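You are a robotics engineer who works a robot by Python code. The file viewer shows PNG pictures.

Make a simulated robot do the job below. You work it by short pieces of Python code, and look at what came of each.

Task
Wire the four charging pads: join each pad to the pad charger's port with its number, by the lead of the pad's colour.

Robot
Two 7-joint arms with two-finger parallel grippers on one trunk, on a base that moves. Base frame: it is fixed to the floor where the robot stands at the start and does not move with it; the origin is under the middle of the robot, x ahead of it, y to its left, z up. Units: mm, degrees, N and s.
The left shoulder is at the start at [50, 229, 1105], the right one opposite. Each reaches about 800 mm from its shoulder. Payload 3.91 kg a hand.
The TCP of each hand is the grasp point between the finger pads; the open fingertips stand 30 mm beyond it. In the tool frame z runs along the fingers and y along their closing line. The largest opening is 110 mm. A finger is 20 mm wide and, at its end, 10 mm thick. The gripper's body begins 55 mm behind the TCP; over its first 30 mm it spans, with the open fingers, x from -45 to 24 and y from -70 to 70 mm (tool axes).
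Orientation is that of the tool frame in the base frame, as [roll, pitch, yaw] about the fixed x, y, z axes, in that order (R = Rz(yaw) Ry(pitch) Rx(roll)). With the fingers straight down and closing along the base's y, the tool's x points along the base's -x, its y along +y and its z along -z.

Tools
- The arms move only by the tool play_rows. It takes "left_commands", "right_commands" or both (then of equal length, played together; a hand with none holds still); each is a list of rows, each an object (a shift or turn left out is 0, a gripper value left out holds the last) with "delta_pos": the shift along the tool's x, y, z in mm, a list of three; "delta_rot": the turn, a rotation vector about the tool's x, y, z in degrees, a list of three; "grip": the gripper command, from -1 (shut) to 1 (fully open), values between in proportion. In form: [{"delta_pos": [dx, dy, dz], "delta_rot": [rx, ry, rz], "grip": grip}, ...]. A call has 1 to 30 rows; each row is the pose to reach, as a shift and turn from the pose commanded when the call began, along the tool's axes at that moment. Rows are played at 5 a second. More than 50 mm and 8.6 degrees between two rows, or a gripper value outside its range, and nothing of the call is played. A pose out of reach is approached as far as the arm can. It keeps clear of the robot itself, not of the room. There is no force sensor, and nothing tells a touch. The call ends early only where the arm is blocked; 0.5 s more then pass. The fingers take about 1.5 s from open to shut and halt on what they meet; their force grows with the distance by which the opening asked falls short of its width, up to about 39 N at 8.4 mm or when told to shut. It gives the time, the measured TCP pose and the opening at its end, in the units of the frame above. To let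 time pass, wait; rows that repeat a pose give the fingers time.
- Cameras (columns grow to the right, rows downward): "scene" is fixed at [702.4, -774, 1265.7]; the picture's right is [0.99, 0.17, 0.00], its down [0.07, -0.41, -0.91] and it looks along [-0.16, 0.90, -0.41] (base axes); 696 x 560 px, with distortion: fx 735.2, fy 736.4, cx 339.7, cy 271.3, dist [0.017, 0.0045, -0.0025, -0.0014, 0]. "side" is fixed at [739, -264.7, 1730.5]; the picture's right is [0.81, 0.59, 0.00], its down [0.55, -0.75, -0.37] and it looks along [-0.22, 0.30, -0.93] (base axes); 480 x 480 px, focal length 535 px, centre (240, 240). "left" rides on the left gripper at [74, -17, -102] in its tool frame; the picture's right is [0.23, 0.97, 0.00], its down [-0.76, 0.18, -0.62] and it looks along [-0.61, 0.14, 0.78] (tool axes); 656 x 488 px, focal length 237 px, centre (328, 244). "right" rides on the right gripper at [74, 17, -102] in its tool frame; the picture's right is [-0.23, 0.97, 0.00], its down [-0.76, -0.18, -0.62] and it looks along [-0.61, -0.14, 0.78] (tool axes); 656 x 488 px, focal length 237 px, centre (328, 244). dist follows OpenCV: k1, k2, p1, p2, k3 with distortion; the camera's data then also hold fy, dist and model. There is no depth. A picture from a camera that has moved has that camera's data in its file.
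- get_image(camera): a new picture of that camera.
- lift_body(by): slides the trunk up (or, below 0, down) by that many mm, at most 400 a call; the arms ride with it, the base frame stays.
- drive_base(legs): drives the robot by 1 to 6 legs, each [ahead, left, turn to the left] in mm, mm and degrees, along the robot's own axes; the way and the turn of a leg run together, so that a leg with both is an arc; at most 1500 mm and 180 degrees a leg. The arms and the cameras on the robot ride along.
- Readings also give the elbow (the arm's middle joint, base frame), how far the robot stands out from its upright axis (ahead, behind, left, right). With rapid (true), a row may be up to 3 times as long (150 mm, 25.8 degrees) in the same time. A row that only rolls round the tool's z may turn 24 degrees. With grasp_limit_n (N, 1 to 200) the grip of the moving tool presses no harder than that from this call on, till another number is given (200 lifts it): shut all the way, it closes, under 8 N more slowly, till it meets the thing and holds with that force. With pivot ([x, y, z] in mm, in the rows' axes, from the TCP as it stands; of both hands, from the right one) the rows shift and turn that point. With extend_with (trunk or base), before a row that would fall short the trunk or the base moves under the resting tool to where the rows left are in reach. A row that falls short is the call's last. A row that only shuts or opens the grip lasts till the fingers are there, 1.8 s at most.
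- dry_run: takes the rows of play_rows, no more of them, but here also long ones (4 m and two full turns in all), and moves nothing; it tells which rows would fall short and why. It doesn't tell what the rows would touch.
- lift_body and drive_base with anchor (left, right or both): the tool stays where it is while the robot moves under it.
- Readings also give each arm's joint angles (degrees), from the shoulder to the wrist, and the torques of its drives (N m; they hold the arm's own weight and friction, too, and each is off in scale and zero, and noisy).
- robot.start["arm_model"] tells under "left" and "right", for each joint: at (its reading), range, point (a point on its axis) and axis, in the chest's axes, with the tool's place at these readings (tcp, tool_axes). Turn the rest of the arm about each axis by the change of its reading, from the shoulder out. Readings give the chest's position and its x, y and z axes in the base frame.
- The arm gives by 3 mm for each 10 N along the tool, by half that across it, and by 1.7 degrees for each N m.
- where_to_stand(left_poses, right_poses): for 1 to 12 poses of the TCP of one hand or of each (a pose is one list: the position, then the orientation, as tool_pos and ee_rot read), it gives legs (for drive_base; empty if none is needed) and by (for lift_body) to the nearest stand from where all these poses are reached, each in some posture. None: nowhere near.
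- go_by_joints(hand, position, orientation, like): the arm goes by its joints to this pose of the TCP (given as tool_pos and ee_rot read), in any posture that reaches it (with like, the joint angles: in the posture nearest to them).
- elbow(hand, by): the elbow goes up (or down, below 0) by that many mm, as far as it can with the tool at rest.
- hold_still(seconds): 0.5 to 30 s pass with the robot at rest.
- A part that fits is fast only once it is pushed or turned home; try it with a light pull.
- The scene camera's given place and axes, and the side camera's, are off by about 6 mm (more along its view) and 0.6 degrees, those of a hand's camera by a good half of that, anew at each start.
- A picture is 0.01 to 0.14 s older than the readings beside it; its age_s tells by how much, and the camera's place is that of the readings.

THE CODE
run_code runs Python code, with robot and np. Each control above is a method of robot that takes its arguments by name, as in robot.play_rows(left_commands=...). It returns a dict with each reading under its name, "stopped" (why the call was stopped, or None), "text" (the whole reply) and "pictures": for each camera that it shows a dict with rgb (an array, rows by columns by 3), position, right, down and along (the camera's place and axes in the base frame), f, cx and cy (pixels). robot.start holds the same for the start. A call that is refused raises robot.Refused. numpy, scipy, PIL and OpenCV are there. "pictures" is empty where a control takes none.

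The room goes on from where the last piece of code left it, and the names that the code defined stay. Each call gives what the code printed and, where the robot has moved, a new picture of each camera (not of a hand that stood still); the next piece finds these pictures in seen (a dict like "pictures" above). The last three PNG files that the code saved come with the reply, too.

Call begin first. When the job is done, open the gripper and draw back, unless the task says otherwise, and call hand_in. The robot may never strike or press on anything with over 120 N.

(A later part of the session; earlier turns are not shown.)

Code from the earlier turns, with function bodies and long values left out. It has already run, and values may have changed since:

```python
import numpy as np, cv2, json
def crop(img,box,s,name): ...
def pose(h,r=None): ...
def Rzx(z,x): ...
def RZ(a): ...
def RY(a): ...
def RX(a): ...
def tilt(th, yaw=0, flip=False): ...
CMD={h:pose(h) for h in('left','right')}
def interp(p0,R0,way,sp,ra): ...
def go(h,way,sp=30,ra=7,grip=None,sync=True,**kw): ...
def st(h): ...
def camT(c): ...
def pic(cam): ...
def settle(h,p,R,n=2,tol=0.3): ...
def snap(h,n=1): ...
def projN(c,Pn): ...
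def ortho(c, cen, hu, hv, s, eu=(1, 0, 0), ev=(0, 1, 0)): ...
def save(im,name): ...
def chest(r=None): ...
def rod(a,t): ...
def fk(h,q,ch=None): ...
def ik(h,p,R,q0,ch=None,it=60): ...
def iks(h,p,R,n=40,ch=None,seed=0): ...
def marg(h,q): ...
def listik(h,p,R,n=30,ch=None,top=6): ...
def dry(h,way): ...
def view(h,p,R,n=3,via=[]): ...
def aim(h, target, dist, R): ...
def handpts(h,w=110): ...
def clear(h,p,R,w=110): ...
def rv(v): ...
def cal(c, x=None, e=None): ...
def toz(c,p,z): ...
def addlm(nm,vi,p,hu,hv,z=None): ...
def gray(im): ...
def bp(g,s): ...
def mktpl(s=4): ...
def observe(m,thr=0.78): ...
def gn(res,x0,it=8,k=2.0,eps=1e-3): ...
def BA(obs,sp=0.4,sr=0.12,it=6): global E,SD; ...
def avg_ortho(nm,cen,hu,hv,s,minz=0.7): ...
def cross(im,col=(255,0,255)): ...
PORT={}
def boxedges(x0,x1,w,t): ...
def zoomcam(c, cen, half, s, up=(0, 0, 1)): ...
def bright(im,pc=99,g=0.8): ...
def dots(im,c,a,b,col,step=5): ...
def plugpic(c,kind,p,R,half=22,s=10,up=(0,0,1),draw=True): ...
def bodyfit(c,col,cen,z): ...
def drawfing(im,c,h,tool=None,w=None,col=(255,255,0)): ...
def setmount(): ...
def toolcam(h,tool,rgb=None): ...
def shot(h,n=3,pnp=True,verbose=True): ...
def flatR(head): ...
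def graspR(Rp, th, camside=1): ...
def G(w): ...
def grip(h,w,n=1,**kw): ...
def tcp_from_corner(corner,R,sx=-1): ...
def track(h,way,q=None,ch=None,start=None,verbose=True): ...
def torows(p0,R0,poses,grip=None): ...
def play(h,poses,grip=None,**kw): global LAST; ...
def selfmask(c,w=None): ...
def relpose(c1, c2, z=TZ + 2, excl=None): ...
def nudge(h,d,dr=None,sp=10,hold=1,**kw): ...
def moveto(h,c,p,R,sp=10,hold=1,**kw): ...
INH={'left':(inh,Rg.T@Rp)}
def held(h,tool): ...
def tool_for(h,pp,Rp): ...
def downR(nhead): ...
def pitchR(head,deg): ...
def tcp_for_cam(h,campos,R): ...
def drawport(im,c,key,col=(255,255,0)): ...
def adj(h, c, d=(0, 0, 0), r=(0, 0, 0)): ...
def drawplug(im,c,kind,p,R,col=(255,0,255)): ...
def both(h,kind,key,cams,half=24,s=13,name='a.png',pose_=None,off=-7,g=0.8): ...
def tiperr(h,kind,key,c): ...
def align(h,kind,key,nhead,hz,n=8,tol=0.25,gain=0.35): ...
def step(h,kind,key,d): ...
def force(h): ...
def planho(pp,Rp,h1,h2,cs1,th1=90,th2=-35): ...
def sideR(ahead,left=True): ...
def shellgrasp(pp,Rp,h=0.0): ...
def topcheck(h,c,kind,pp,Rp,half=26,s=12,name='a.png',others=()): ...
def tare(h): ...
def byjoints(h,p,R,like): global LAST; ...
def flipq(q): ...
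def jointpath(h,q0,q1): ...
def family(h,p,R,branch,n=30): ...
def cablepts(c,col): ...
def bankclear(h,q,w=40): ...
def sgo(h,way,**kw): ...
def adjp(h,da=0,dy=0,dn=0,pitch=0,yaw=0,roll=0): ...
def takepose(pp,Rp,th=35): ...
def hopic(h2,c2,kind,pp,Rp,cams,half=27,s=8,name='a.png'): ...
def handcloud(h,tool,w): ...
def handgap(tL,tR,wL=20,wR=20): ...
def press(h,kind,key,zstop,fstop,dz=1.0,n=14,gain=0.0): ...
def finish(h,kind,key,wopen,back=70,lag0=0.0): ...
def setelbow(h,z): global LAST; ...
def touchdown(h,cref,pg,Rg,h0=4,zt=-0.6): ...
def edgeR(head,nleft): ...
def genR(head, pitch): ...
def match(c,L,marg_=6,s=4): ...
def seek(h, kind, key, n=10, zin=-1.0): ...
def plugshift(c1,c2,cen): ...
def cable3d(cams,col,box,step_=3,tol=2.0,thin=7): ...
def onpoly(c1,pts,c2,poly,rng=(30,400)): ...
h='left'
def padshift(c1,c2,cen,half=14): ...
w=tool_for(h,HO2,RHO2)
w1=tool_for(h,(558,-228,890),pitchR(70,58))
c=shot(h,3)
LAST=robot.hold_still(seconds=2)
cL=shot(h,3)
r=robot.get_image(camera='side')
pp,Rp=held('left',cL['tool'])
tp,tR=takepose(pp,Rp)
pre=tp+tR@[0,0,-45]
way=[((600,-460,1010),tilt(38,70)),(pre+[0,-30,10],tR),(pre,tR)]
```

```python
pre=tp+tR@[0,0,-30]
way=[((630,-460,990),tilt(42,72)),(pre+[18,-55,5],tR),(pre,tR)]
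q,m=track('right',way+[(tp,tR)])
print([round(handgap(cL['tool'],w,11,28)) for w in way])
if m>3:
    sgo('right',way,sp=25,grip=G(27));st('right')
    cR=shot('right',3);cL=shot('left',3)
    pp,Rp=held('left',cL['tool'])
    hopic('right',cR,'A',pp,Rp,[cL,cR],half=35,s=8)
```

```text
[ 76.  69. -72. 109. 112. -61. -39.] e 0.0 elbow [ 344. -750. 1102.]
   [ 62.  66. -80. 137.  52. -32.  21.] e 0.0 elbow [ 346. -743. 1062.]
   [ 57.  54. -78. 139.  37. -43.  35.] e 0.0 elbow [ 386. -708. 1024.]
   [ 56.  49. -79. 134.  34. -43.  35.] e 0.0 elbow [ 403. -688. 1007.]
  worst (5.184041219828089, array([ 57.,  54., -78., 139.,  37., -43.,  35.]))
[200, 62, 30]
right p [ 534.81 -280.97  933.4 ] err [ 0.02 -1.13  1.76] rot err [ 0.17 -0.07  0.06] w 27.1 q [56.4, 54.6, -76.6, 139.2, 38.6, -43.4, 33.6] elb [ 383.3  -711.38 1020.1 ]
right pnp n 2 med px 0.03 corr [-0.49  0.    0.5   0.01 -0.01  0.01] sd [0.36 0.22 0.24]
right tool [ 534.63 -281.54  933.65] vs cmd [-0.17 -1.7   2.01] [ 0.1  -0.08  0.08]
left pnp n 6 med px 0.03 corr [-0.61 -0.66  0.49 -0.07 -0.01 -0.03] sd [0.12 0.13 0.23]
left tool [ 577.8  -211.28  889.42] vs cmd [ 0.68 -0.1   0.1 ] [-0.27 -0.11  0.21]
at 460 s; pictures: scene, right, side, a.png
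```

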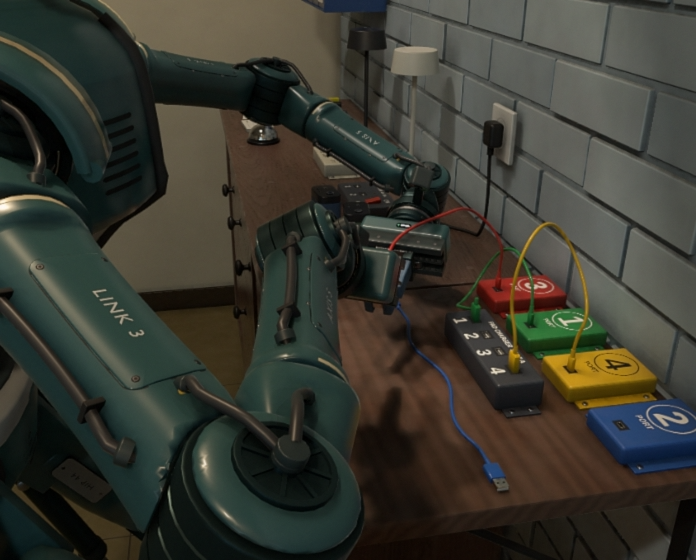

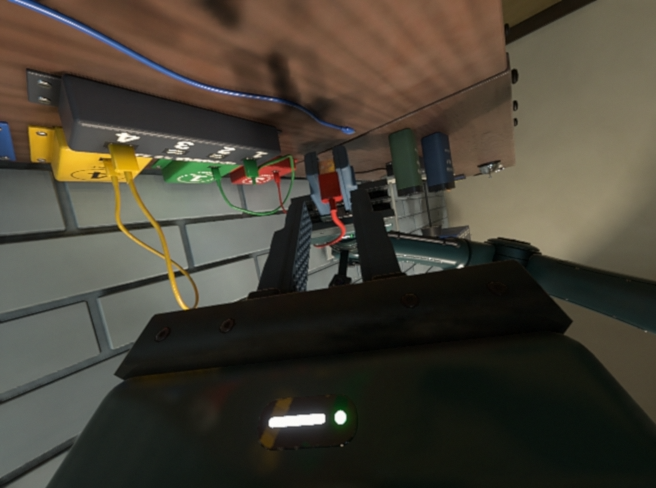

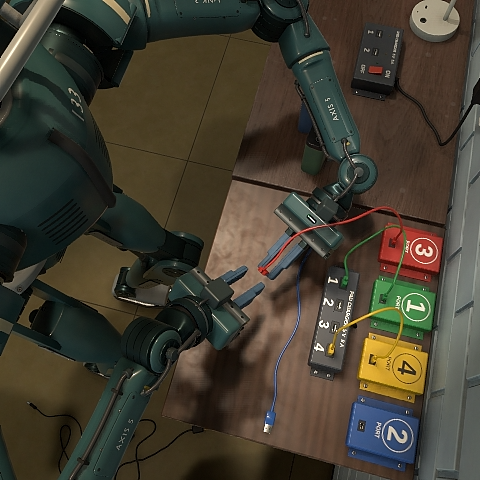

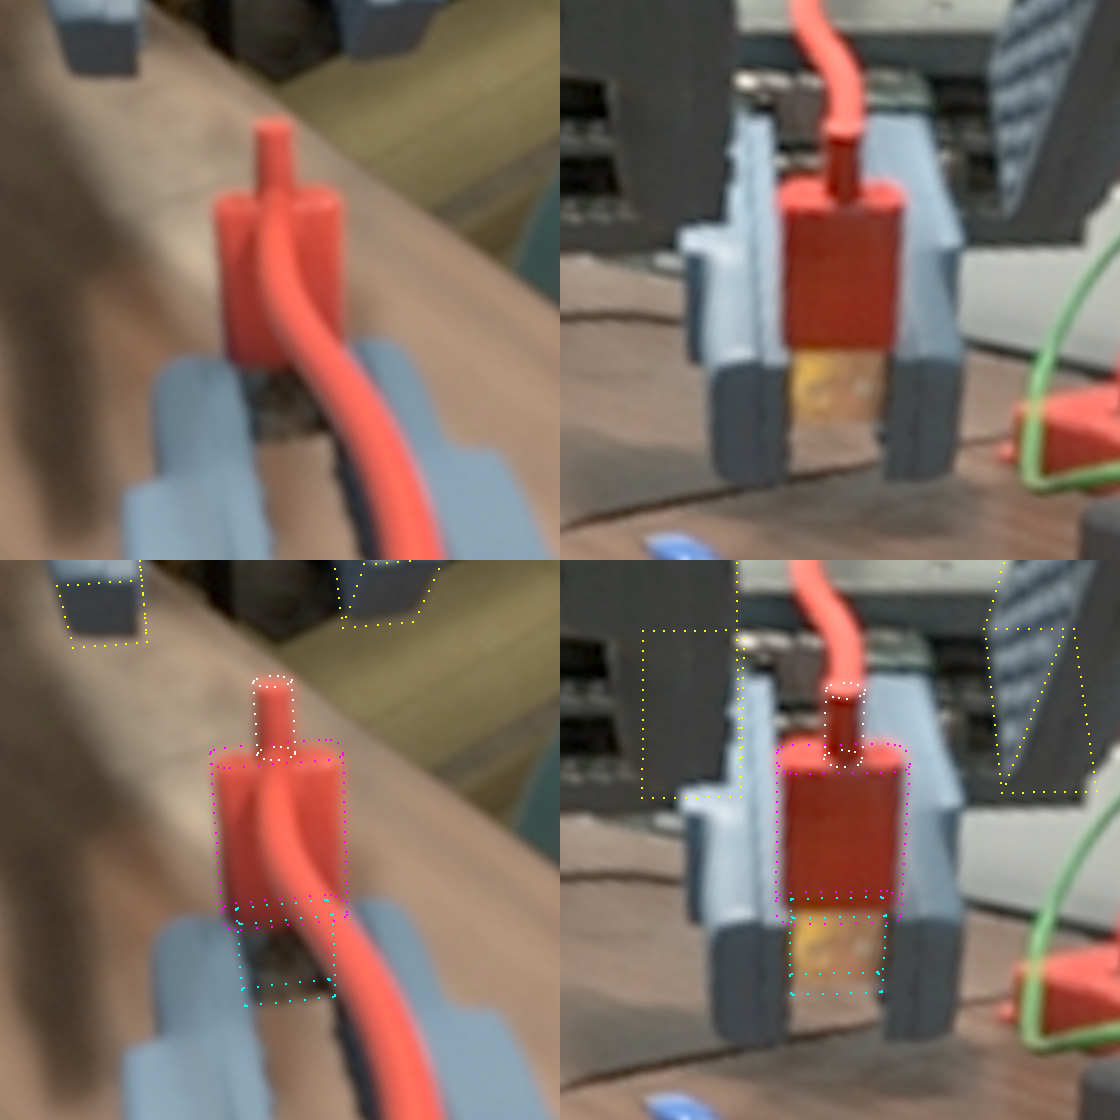

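```python
adjp('left',da=-0.4,dn=0.7)
pp,Rp=held('left',cL['tool']);tp,tR=takepose(pp,Rp)
moveto('right',cR,tp+tR@[0,0,-10],tR,sp=6)
cR=shot('right',2);print(tR.T@(cR['tool'][0]-tp))
moveto('right',cR,tp,tR,sp=4)
cR=shot('right',3);cL=shot('left',3);print(tR.T@(cR['tool'][0]-tp))
pp,Rp=held('left',cL['tool'])
hopic('right',cR,'A',pp,Rp,[cL,cR],half=30,s=9)
```

```text
right pnp n 3 med px 0.05 corr [ 0.41 -0.53  0.64 -0.04 -0.11 -0.21] sd [0.31 0.23 0.23]
right tool [ 542.54 -264.2   921.88] vs cmd [-1.54 -0.59  2.53] [-0.37 -0.04  0.05]
[ -0.57   1.75 -10.1 ]
right pnp n 4 med px 0.05 corr [-0.2   0.24  0.37 -0.03  0.01 -0.08] sd [0.28 0.17 0.2 ]
right tool [ 548.78 -258.64  914.74] vs cmd [-1.09 -1.    1.39] [-0.32 -0.12  0.06]
left pnp n 6 med px 0.03 corr [-0.76 -0.7   0.62 -0.07 -0.01 -0.03] sd [0.12 0.13 0.23]
left tool [ 577.84 -211.08  889.35] vs cmd [0.73 0.1  0.04] [-0.28 -0.11  0.21]
[ 1.02 -0.59  0.53]
at 462 s; pictures: scene, right, side, a.png
```

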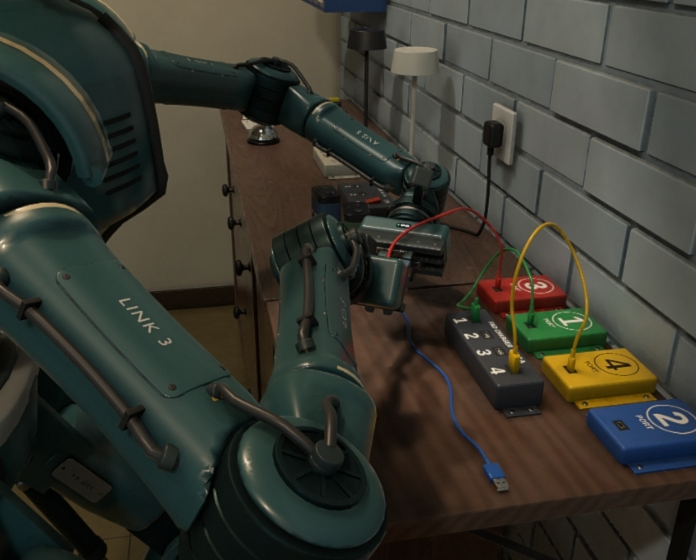

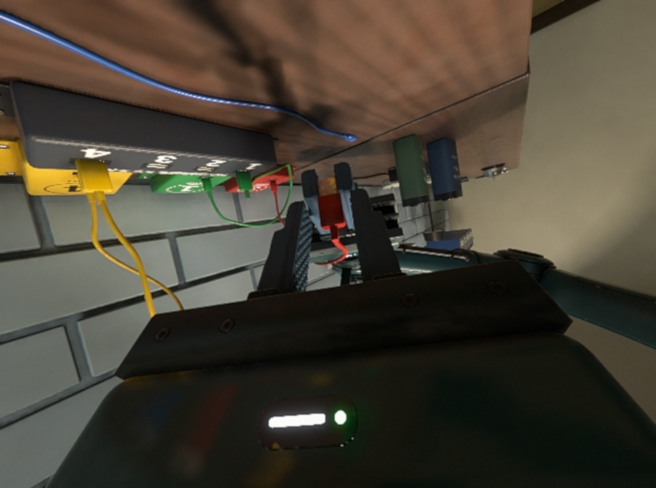

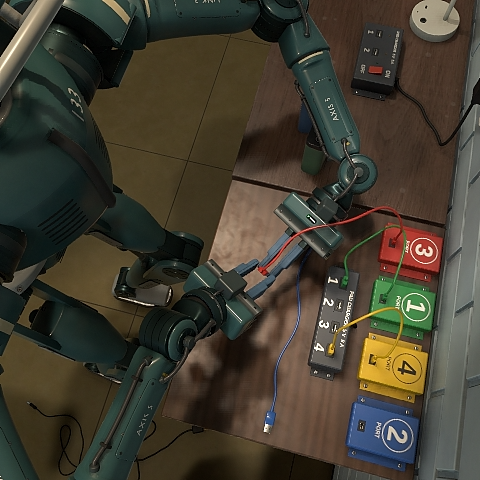

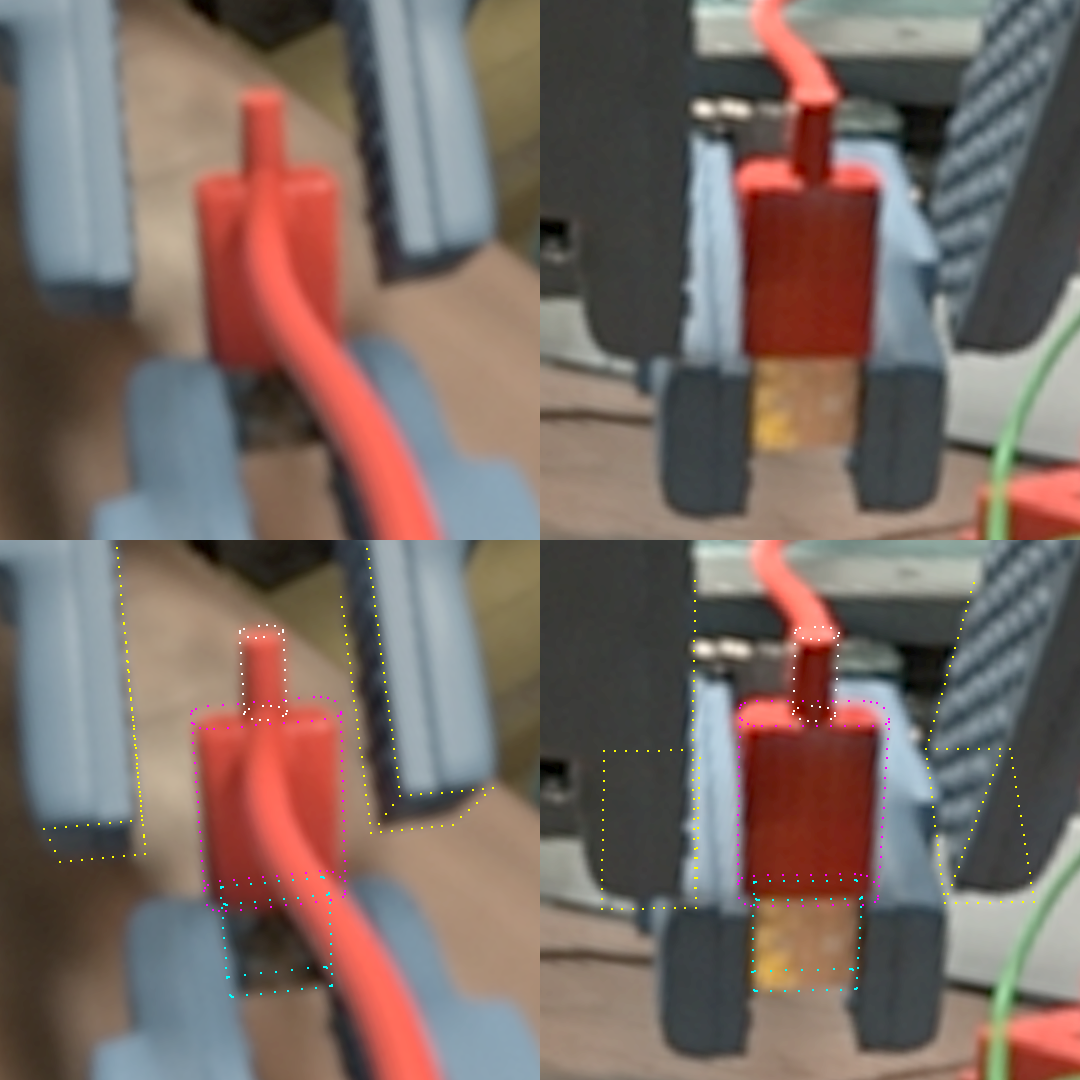

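```python
nudge('right',tR@[-0.6,0.5,-0.1],sp=4)
grip('right',19,1);grip('right',0,2);print('wR',LAST['right_width'])
cR=shot('right',3);cL=shot('left',3)
pp,Rp=held('left',cL['tool']);pt,Rt=cR['tool']
INH['right']=(Rt.T@(pp-pt),Rt.T@Rp);print(INH['right'])
if 13<LAST['right_width']<16.5:
    grip('left',22,2)
    nudge('left',CMD['left'][1]@[0,0,-12]+[0,0,-3],sp=4)
    cR=shot('right',3);cL=shot('left',3)
    both('right','A',None,[cR,cL],half=28,s=9)
```

```text
wR 14.5
right pnp n 2 med px 0.01 corr [ 0.04  0.2   0.62  0.   -0.03  0.01] sd [0.3  0.19 0.21]
right tool [ 548.51 -258.31  914.94] vs cmd [-1.07 -1.15  1.03] [-0.24 -0.15  0.2 ]
left pnp n 6 med px 0.03 corr [-0.73 -0.71  0.54 -0.07 -0.01 -0.04] sd [0.12 0.13 0.23]
left tool [ 577.75 -211.14  889.37] vs cmd [0.63 0.05 0.05] [-0.28 -0.11  0.19]
(array([ 5.13,  0.26, 36.47]), array([[ 0.58, -0.  , -0.82],
       [-0.  ,  1.  , -0.  ],
       [ 0.82,  0.  ,  0.58]]))
right pnp n 2 med px 0.01 corr [-0.1   0.18  0.67  0.   -0.03  0.01] sd [0.3  0.19 0.21]
right tool [ 548.33 -258.24  914.98] vs cmd [-1.24 -1.08  1.07] [-0.23 -0.14  0.21]
left pnp n 6 med px 0.02 corr [-1.14 -0.37  0.84 -0.05 -0.03 -0.11] sd [0.13 0.14 0.24]
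left tool [ 582.79 -201.92  890.77] vs cmd [-0.23 -0.18 -0.04] [-0.31 -0.1   0.24]
at 466 s; pictures: scene, right, left, side, a.png
```

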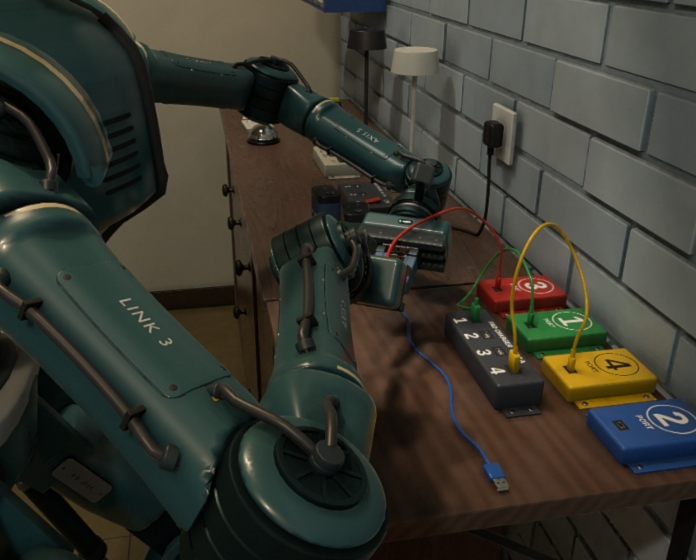

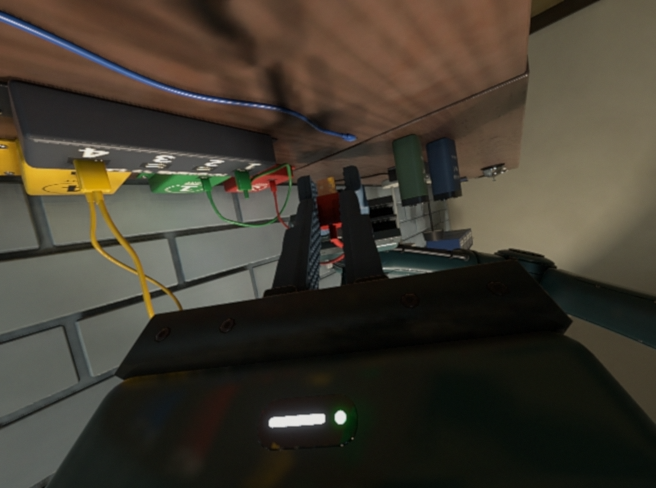

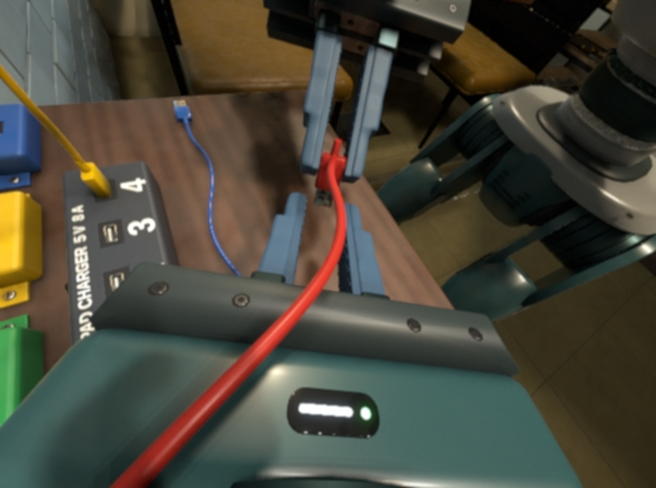

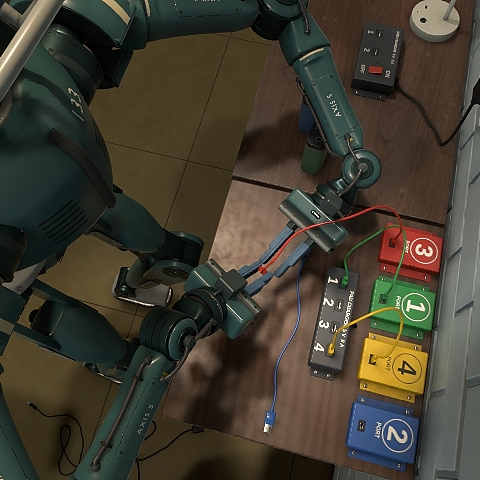

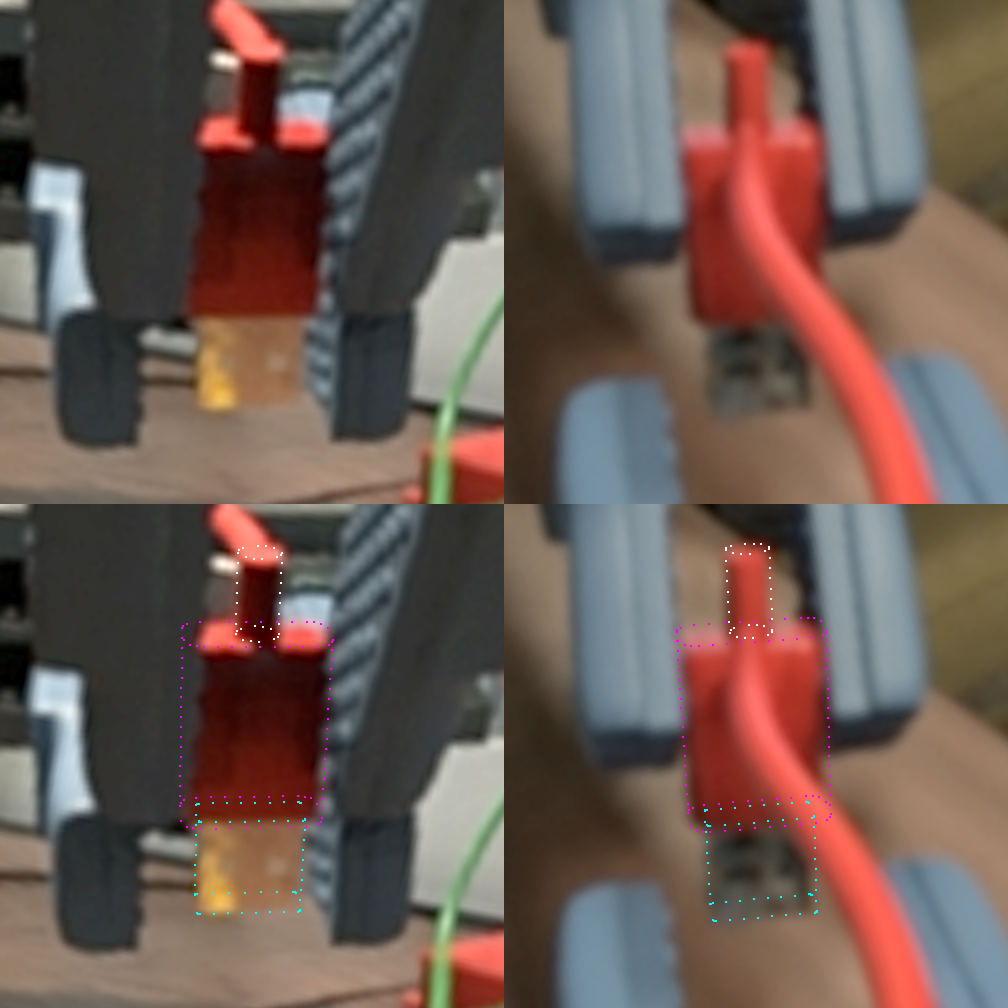

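```python
nudge('left',CMD['left'][1]@[0,0,-10],sp=5)
h='right'
way=[tool_for(h,(560,-250,915),pitchR(55,72)),tool_for(h,(595,-290,945),pitchR(25,85)),tool_for(h,(605,-290,945),downR(0))]
q,m=track(h,way)
print([round(handgap(pose('left'),w,22,15)) for w in way])
if m>3:
    sgo(h,way[:2],sp=12,ra=5);st(h)
    LAST=robot.hold_still(seconds=1)
```

```text
[ 59.  49. -75. 138.  41. -53.  37.] e 0.0 elbow [ 409. -691. 1019.]
   [ 69.  37. -70. 135.  46. -89.  63.] e 0.0 elbow [ 465. -640. 1038.]
   [  71.   24.  -71.  126.   45. -110.   85.] e 0.0 elbow [ 499. -575. 1037.]
  worst (4.990998343916331, array([  71.,   24.,  -71.,  126.,   45., -110.,   85.]))
[37, 68, 67]
right p [ 577.15 -300.41  976.  ] err [-0.22 -1.83 -0.17] rot err [0.39 0.16 0.03] w 14.5 q [68.5, 37.4, -69.9, 135.2, 45.8, -89.0, 63.0] elb [ 461.21 -641.44 1038.6 ]
at 471 s; pictures: scene, right, left, side
```

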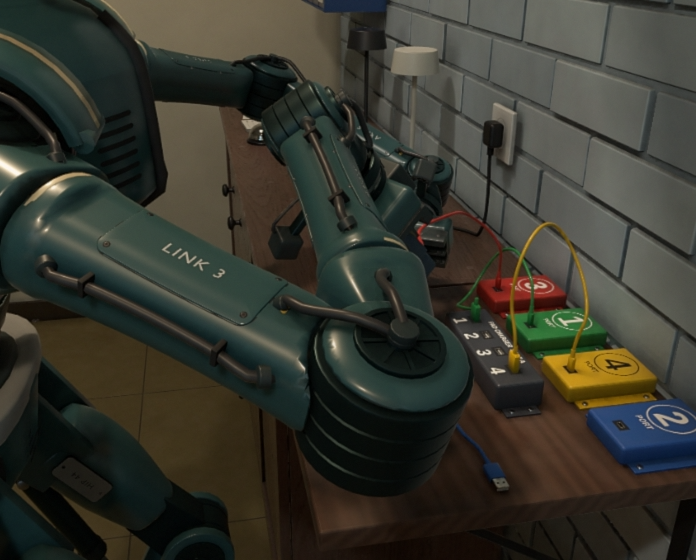

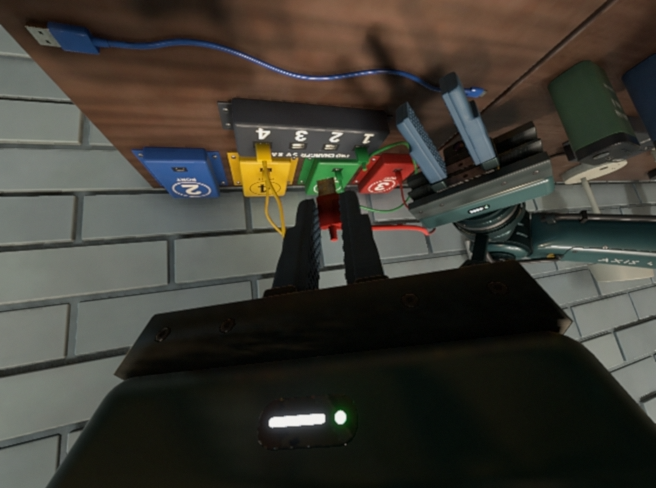

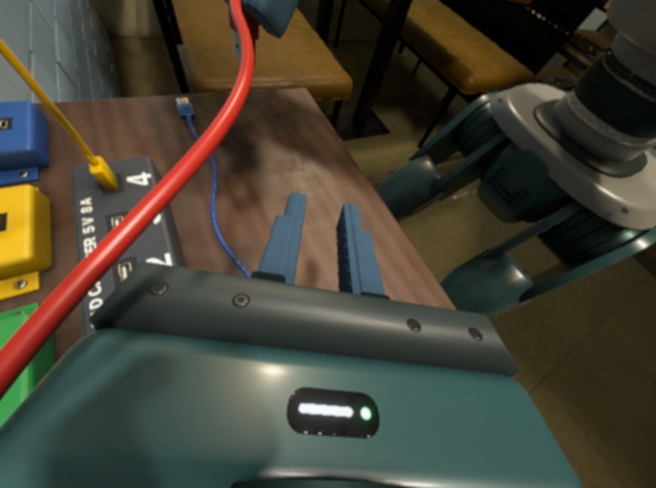

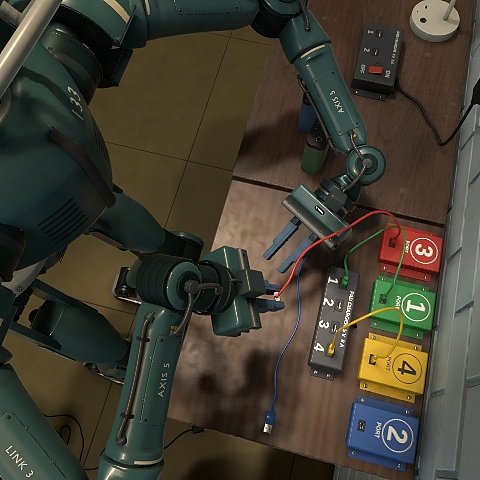

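```python
RL=tilt(66,-92,True);pL=tcp_for_cam('left',(575,-135,1035),RL);print(pL)
wayL=[((562,-192,905),tilt(66,-108,True)),(pL,RL)]
q=np.array(LAST['left_joint angles']);s=pose('left')
for w in wayL:
    q,_=track('left',[w],q,start=s);s=w;print(' bank',bankclear('left',q,20),handgap(w,pose('right'),22,15))
wR=tool_for('right',(605,-290,945),downR(10));print(handgap(wayL[-1],wR,22,15))
for z in (880,845):
    print(z)
    for q in family('right',*tool_for('right',(698,-283,z),downR(0)),-1): print(q.round(0),round(marg('right',q)),fk('right',q)[2][3].round(0))
```

```text
[ 558.88 -199.45  919.37]
   [  78.   47. -101.  102.  -29.   47.  -92.] e 0.0 elbow [ 448.  204. 1077.]
  worst (42.13569699017364, array([  78.,   47., -101.,  102.,  -29.,   47.,  -92.]))
 bank 33.45727915687844 64.89911816041376
   [  82.   53. -105.  115.  -33.   26.  -81.] e 0.0 elbow [ 429.  225. 1092.]
  worst (29.349989240755676, array([  82.,   53., -105.,  115.,  -33.,   26.,  -81.]))
 bank 47.87467769629295 51.89477782324202
52.986616799099096
880
[  26.  -15.  -24.  106.  -17. -103.   18.] 8 [ 371. -381.  867.]
[  41.    7.  -44.  106.   10. -105.   46.] 10 [ 435. -494.  902.]
[  48.   14.  -53.  106.   20. -102.   56.] 13 [ 458. -527.  934.]
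[  53.   17.  -59.  106.   25. -100.   61.] 15 [ 469. -542.  954.]
[ 58.  20. -65. 106.  29. -97.  66.] 18 [ 479. -555.  976.]
[ 77.  24. -86. 106.  44. -86.  82.] 29 [ 505. -577. 1063.]
[ 83.  24. -93. 106.  47. -82.  86.] 33 [ 510. -577. 1092.]
845
[ 22. -13. -24. 105. -17. -97.  19.] 10 [ 353. -388.  855.]
[  35.    7.  -43.  105.    5. -100.   44.] 15 [ 413. -490.  883.]
[ 45.  15. -55. 105.  17. -97.  57.] 18 [ 445. -532.  920.]
[ 51.  18. -62. 105.  23. -95.  63.] 20 [ 460. -548.  944.]
[ 73.  24. -88. 105.  39. -83.  82.] 32 [ 501. -576. 1043.]
[ 79.  24. -94. 105.  42. -80.  86.] 35 [ 507. -575. 1068.]
at 471 s; pictures: none, as the robot has not moved
```

```python
sgo('left',wayL,sp=15,ra=6);st('left')
sgo('right',[wR],sp=10,ra=5);st('right')
LAST=robot.hold_still(seconds=1)
cR=shot('right',3);cL=shot('left',4)
both('right','A',None,[cR,cL],half=26,s=10,off=-3)
```

```text
left p [ 559.64 -197.73  920.  ] err [0.76 1.72 0.63] rot err [ 0.4  -0.1  -0.42] w 22.3 q [83.3, 52.7, -106.3, 114.7, -32.3, 26.2, -81.0] elb [ 428.52  223.31 1092.2 ]
right p [ 589.01 -292.45  978.4 ] err [0.51 0.8  0.64] rot err [-0.29 -0.07 -0.23] w 14.5 q [71.0, 28.0, -70.8, 128.3, 46.5, -102.5, 76.0] elb [ 489.83 -599.75 1044.2 ]
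right pnp n 9 med px 0.04 corr [-0.72 -0.73  1.07  0.04  0.    0.01] sd [0.13 0.12 0.16]
right tool [ 587.8  -293.42  979.48] vs cmd [-0.69 -0.17  1.72] [-0.3  -0.16 -0.07]
left pnp n 10 med px 0.04 corr [-0.62 -1.1   0.66 -0.05  0.03  0.04] sd [0.09 0.12 0.23]
left tool [ 558.54 -198.54  920.48] vs cmd [-0.34  0.91  1.11] [ 0.23 -0.05 -0.44]
at 477 s; pictures: scene, right, left, side, a.png
```

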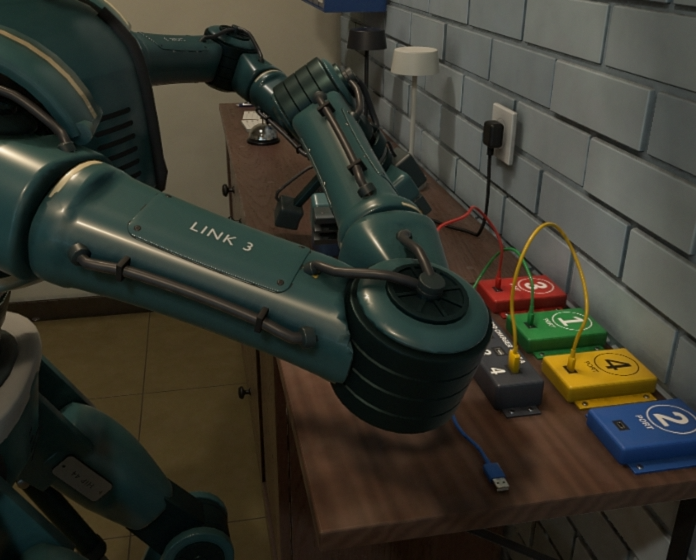

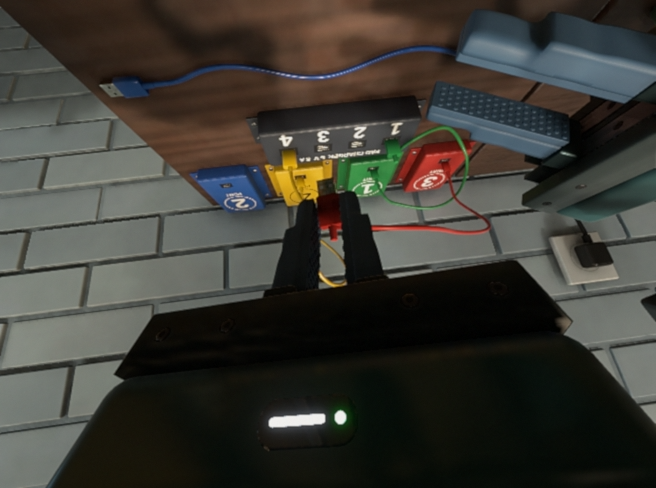

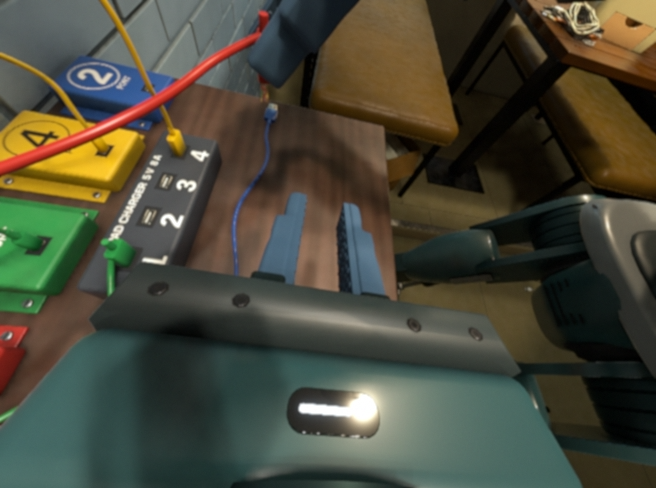

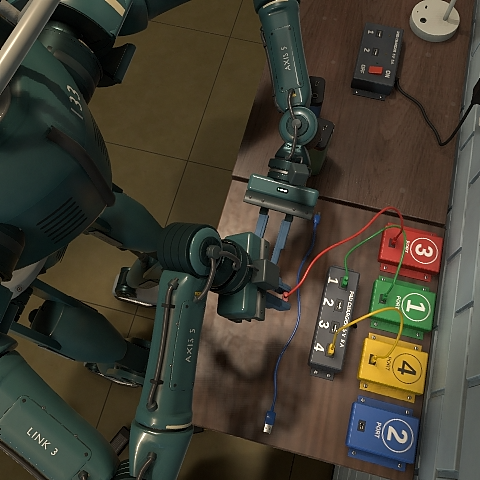

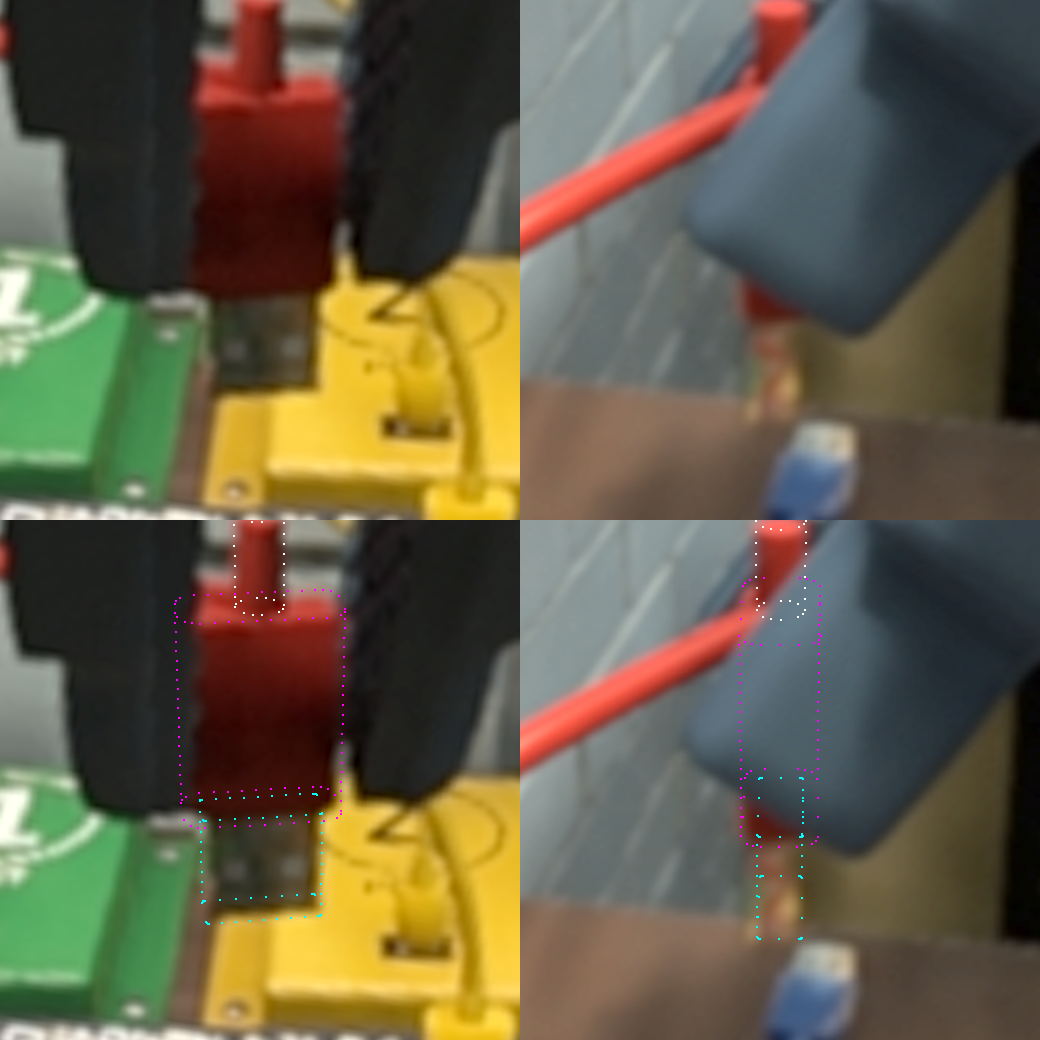

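```python
adjp('right',dn=0.25,da=-0.2)
sgo('left',[((555,-165,965),tilt(55,-92,True)),((555,-95,1020),tilt(45,-92,True))],sp=20);st('left')
h='right'
way=[tool_for(h,(640,-283,920),downR(3)),tool_for(h,(672,-282,885),downR(0))]
q,m=track(h,way)
setelbow(h,1080)
q,m=track(h,way)
if m>3:
    sgo(h,way,sp=10,ra=5);st(h)
    LAST=robot.hold_still(seconds=1)
    cR=shot('right',3)
    r=robot.get_image(camera='side');crop(r['pictures']['side']['rgb'],(260,190,460,390),4,'b.png')
```

```text
left p [ 553.51  -94.71 1020.3 ] err [-1.49  0.29  0.3 ] rot err [-0.21 -0.28  0.68] w 22.3 q [118.3, 65.4, -118.0, 121.2, -46.1, 49.9, -53.7] elb [ 359.1   264.24 1190.1 ]
   [  69.   25.  -74.  119.   41. -100.   78.] e 0.0 elbow [ 493. -581. 1034.]
   [ 67.  23. -76. 111.  37. -95.  78.] e 0.0 elbow [ 491. -574. 1021.]
  worst (13.703107968058205, array([  70.,   26.,  -73.,  124.,   43., -101.,   77.]))
right p [ 589.91 -293.44  978.1 ] err [ 1.42 -0.2   0.34] rot err [-0.18  0.25 -0.02] w 14.5 q [77.9, 29.7, -76.2, 128.2, 51.2, -98.2, 79.7] elb [ 493.65 -606.8  1072.9 ]
   [ 76.  26. -79. 120.  46. -97.  83.] e 0.0 elbow [ 500. -587. 1058.]
   [ 73.  24. -82. 112.  41. -92.  82.] e 0.0 elbow [ 500. -578. 1044.]
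  worst (17.47152485482404, array([ 77.,  28., -78., 124.,  48., -98.,  81.]))
right p [ 654.59 -281.95  918.  ] err [-0.35  0.38  0.44] rot err [-0.21 -0.22 -0.07] w 14.5 q [72.8, 24.0, -81.4, 111.7, 40.6, -93.0, 81.9] elb [ 499.44 -574.3  1042.7 ]
right pnp n 12 med px 0.04 corr [-0.05 -0.44  0.39 -0.01  0.01  0.04] sd [0.07 0.05 0.07]
right tool [ 653.9  -282.08  918.64] vs cmd [-1.04  0.25  1.07] [-0.23 -0.21 -0.08]
at 484 s; pictures: scene, right, left, side, b.png
```

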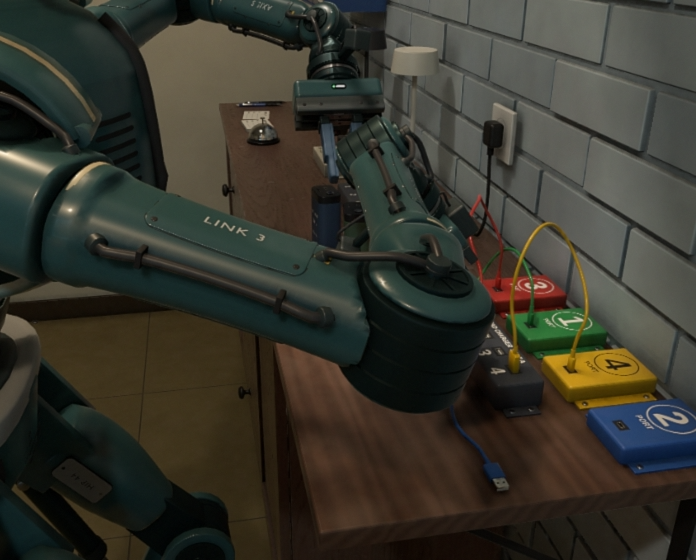

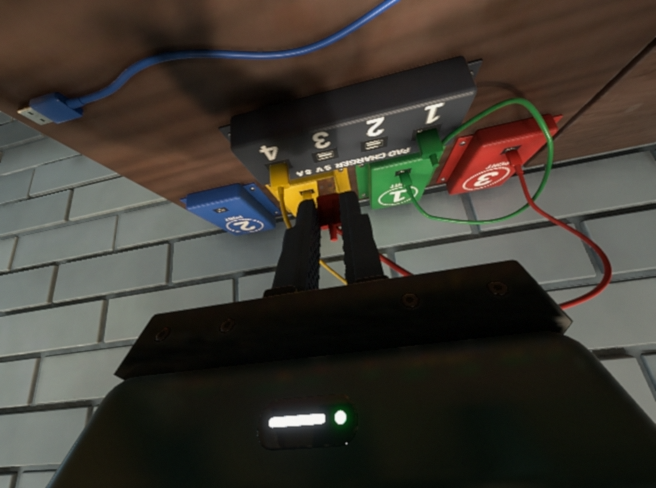

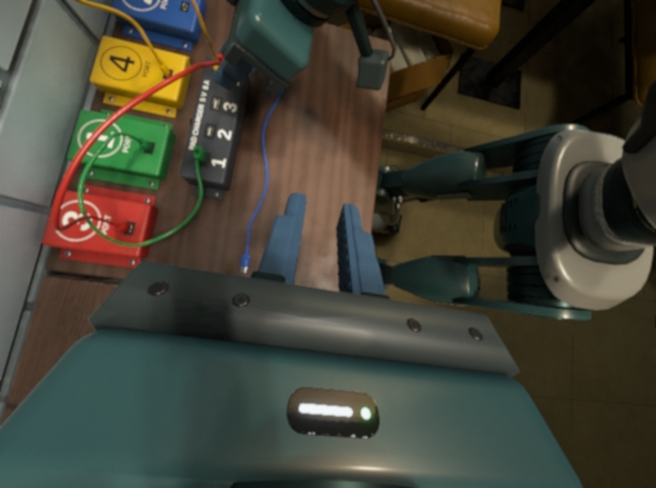

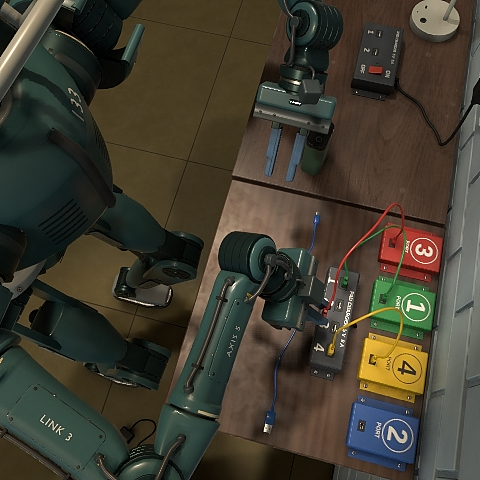

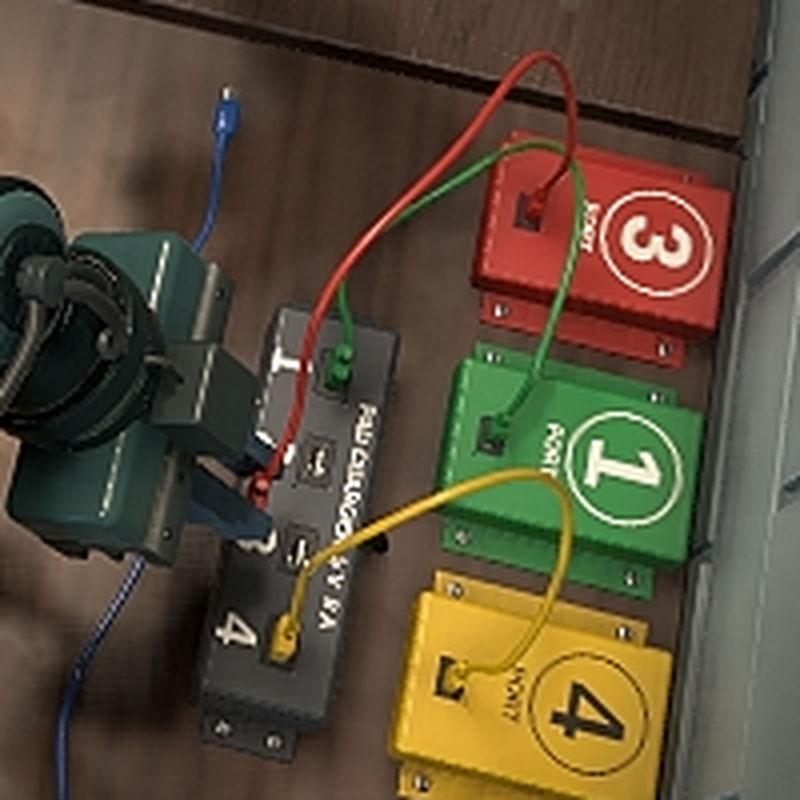

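```python
tp,tR=tool_for(h,PORT['3']+[0,0,12+7],downR(0))
moveto(h,cR,tp+[-4,0,8],tR,sp=7)
c=shot(h,2,verbose=False);print(tiperr(h,'A','3',c))
moveto(h,c,tp,tR,sp=5)
c=shot(h,3);cL=shot('left',3)
both(h,'A','3',[c,cL],half=26,s=10,off=3)
r=robot.get_image(camera='side');crop(r['pictures']['side']['rgb'],(260,190,460,390),4,'b.png')
```

```text
[-3.68  0.61 13.9 ]
right pnp n 11 med px 0.03 corr [-0.04 -0.13 -0.21 -0.03  0.02  0.03] sd [0.05 0.03 0.04]
right tool [ 681.62 -283.91  886.39] vs cmd [-0.26 -0.17  0.44] [-0.07 -0.12 -0.08]
left pnp n 4 med px 0.02 corr [-1.29 -0.96  0.14 -0.1   0.02 -0.12] sd [0.19 0.26 0.4 ]
left tool [ 552.31  -96.29 1020.  ] vs cmd [-2.69 -1.29  0.  ] [-0.28 -0.17  0.49]
tip - port [ 0.38 -0.91  7.44] axis [0.001, -0.004, -1.0] n [1.0, 0.002, 0.001]
at 488 s; pictures: scene, right, side, a.png, b.png
```

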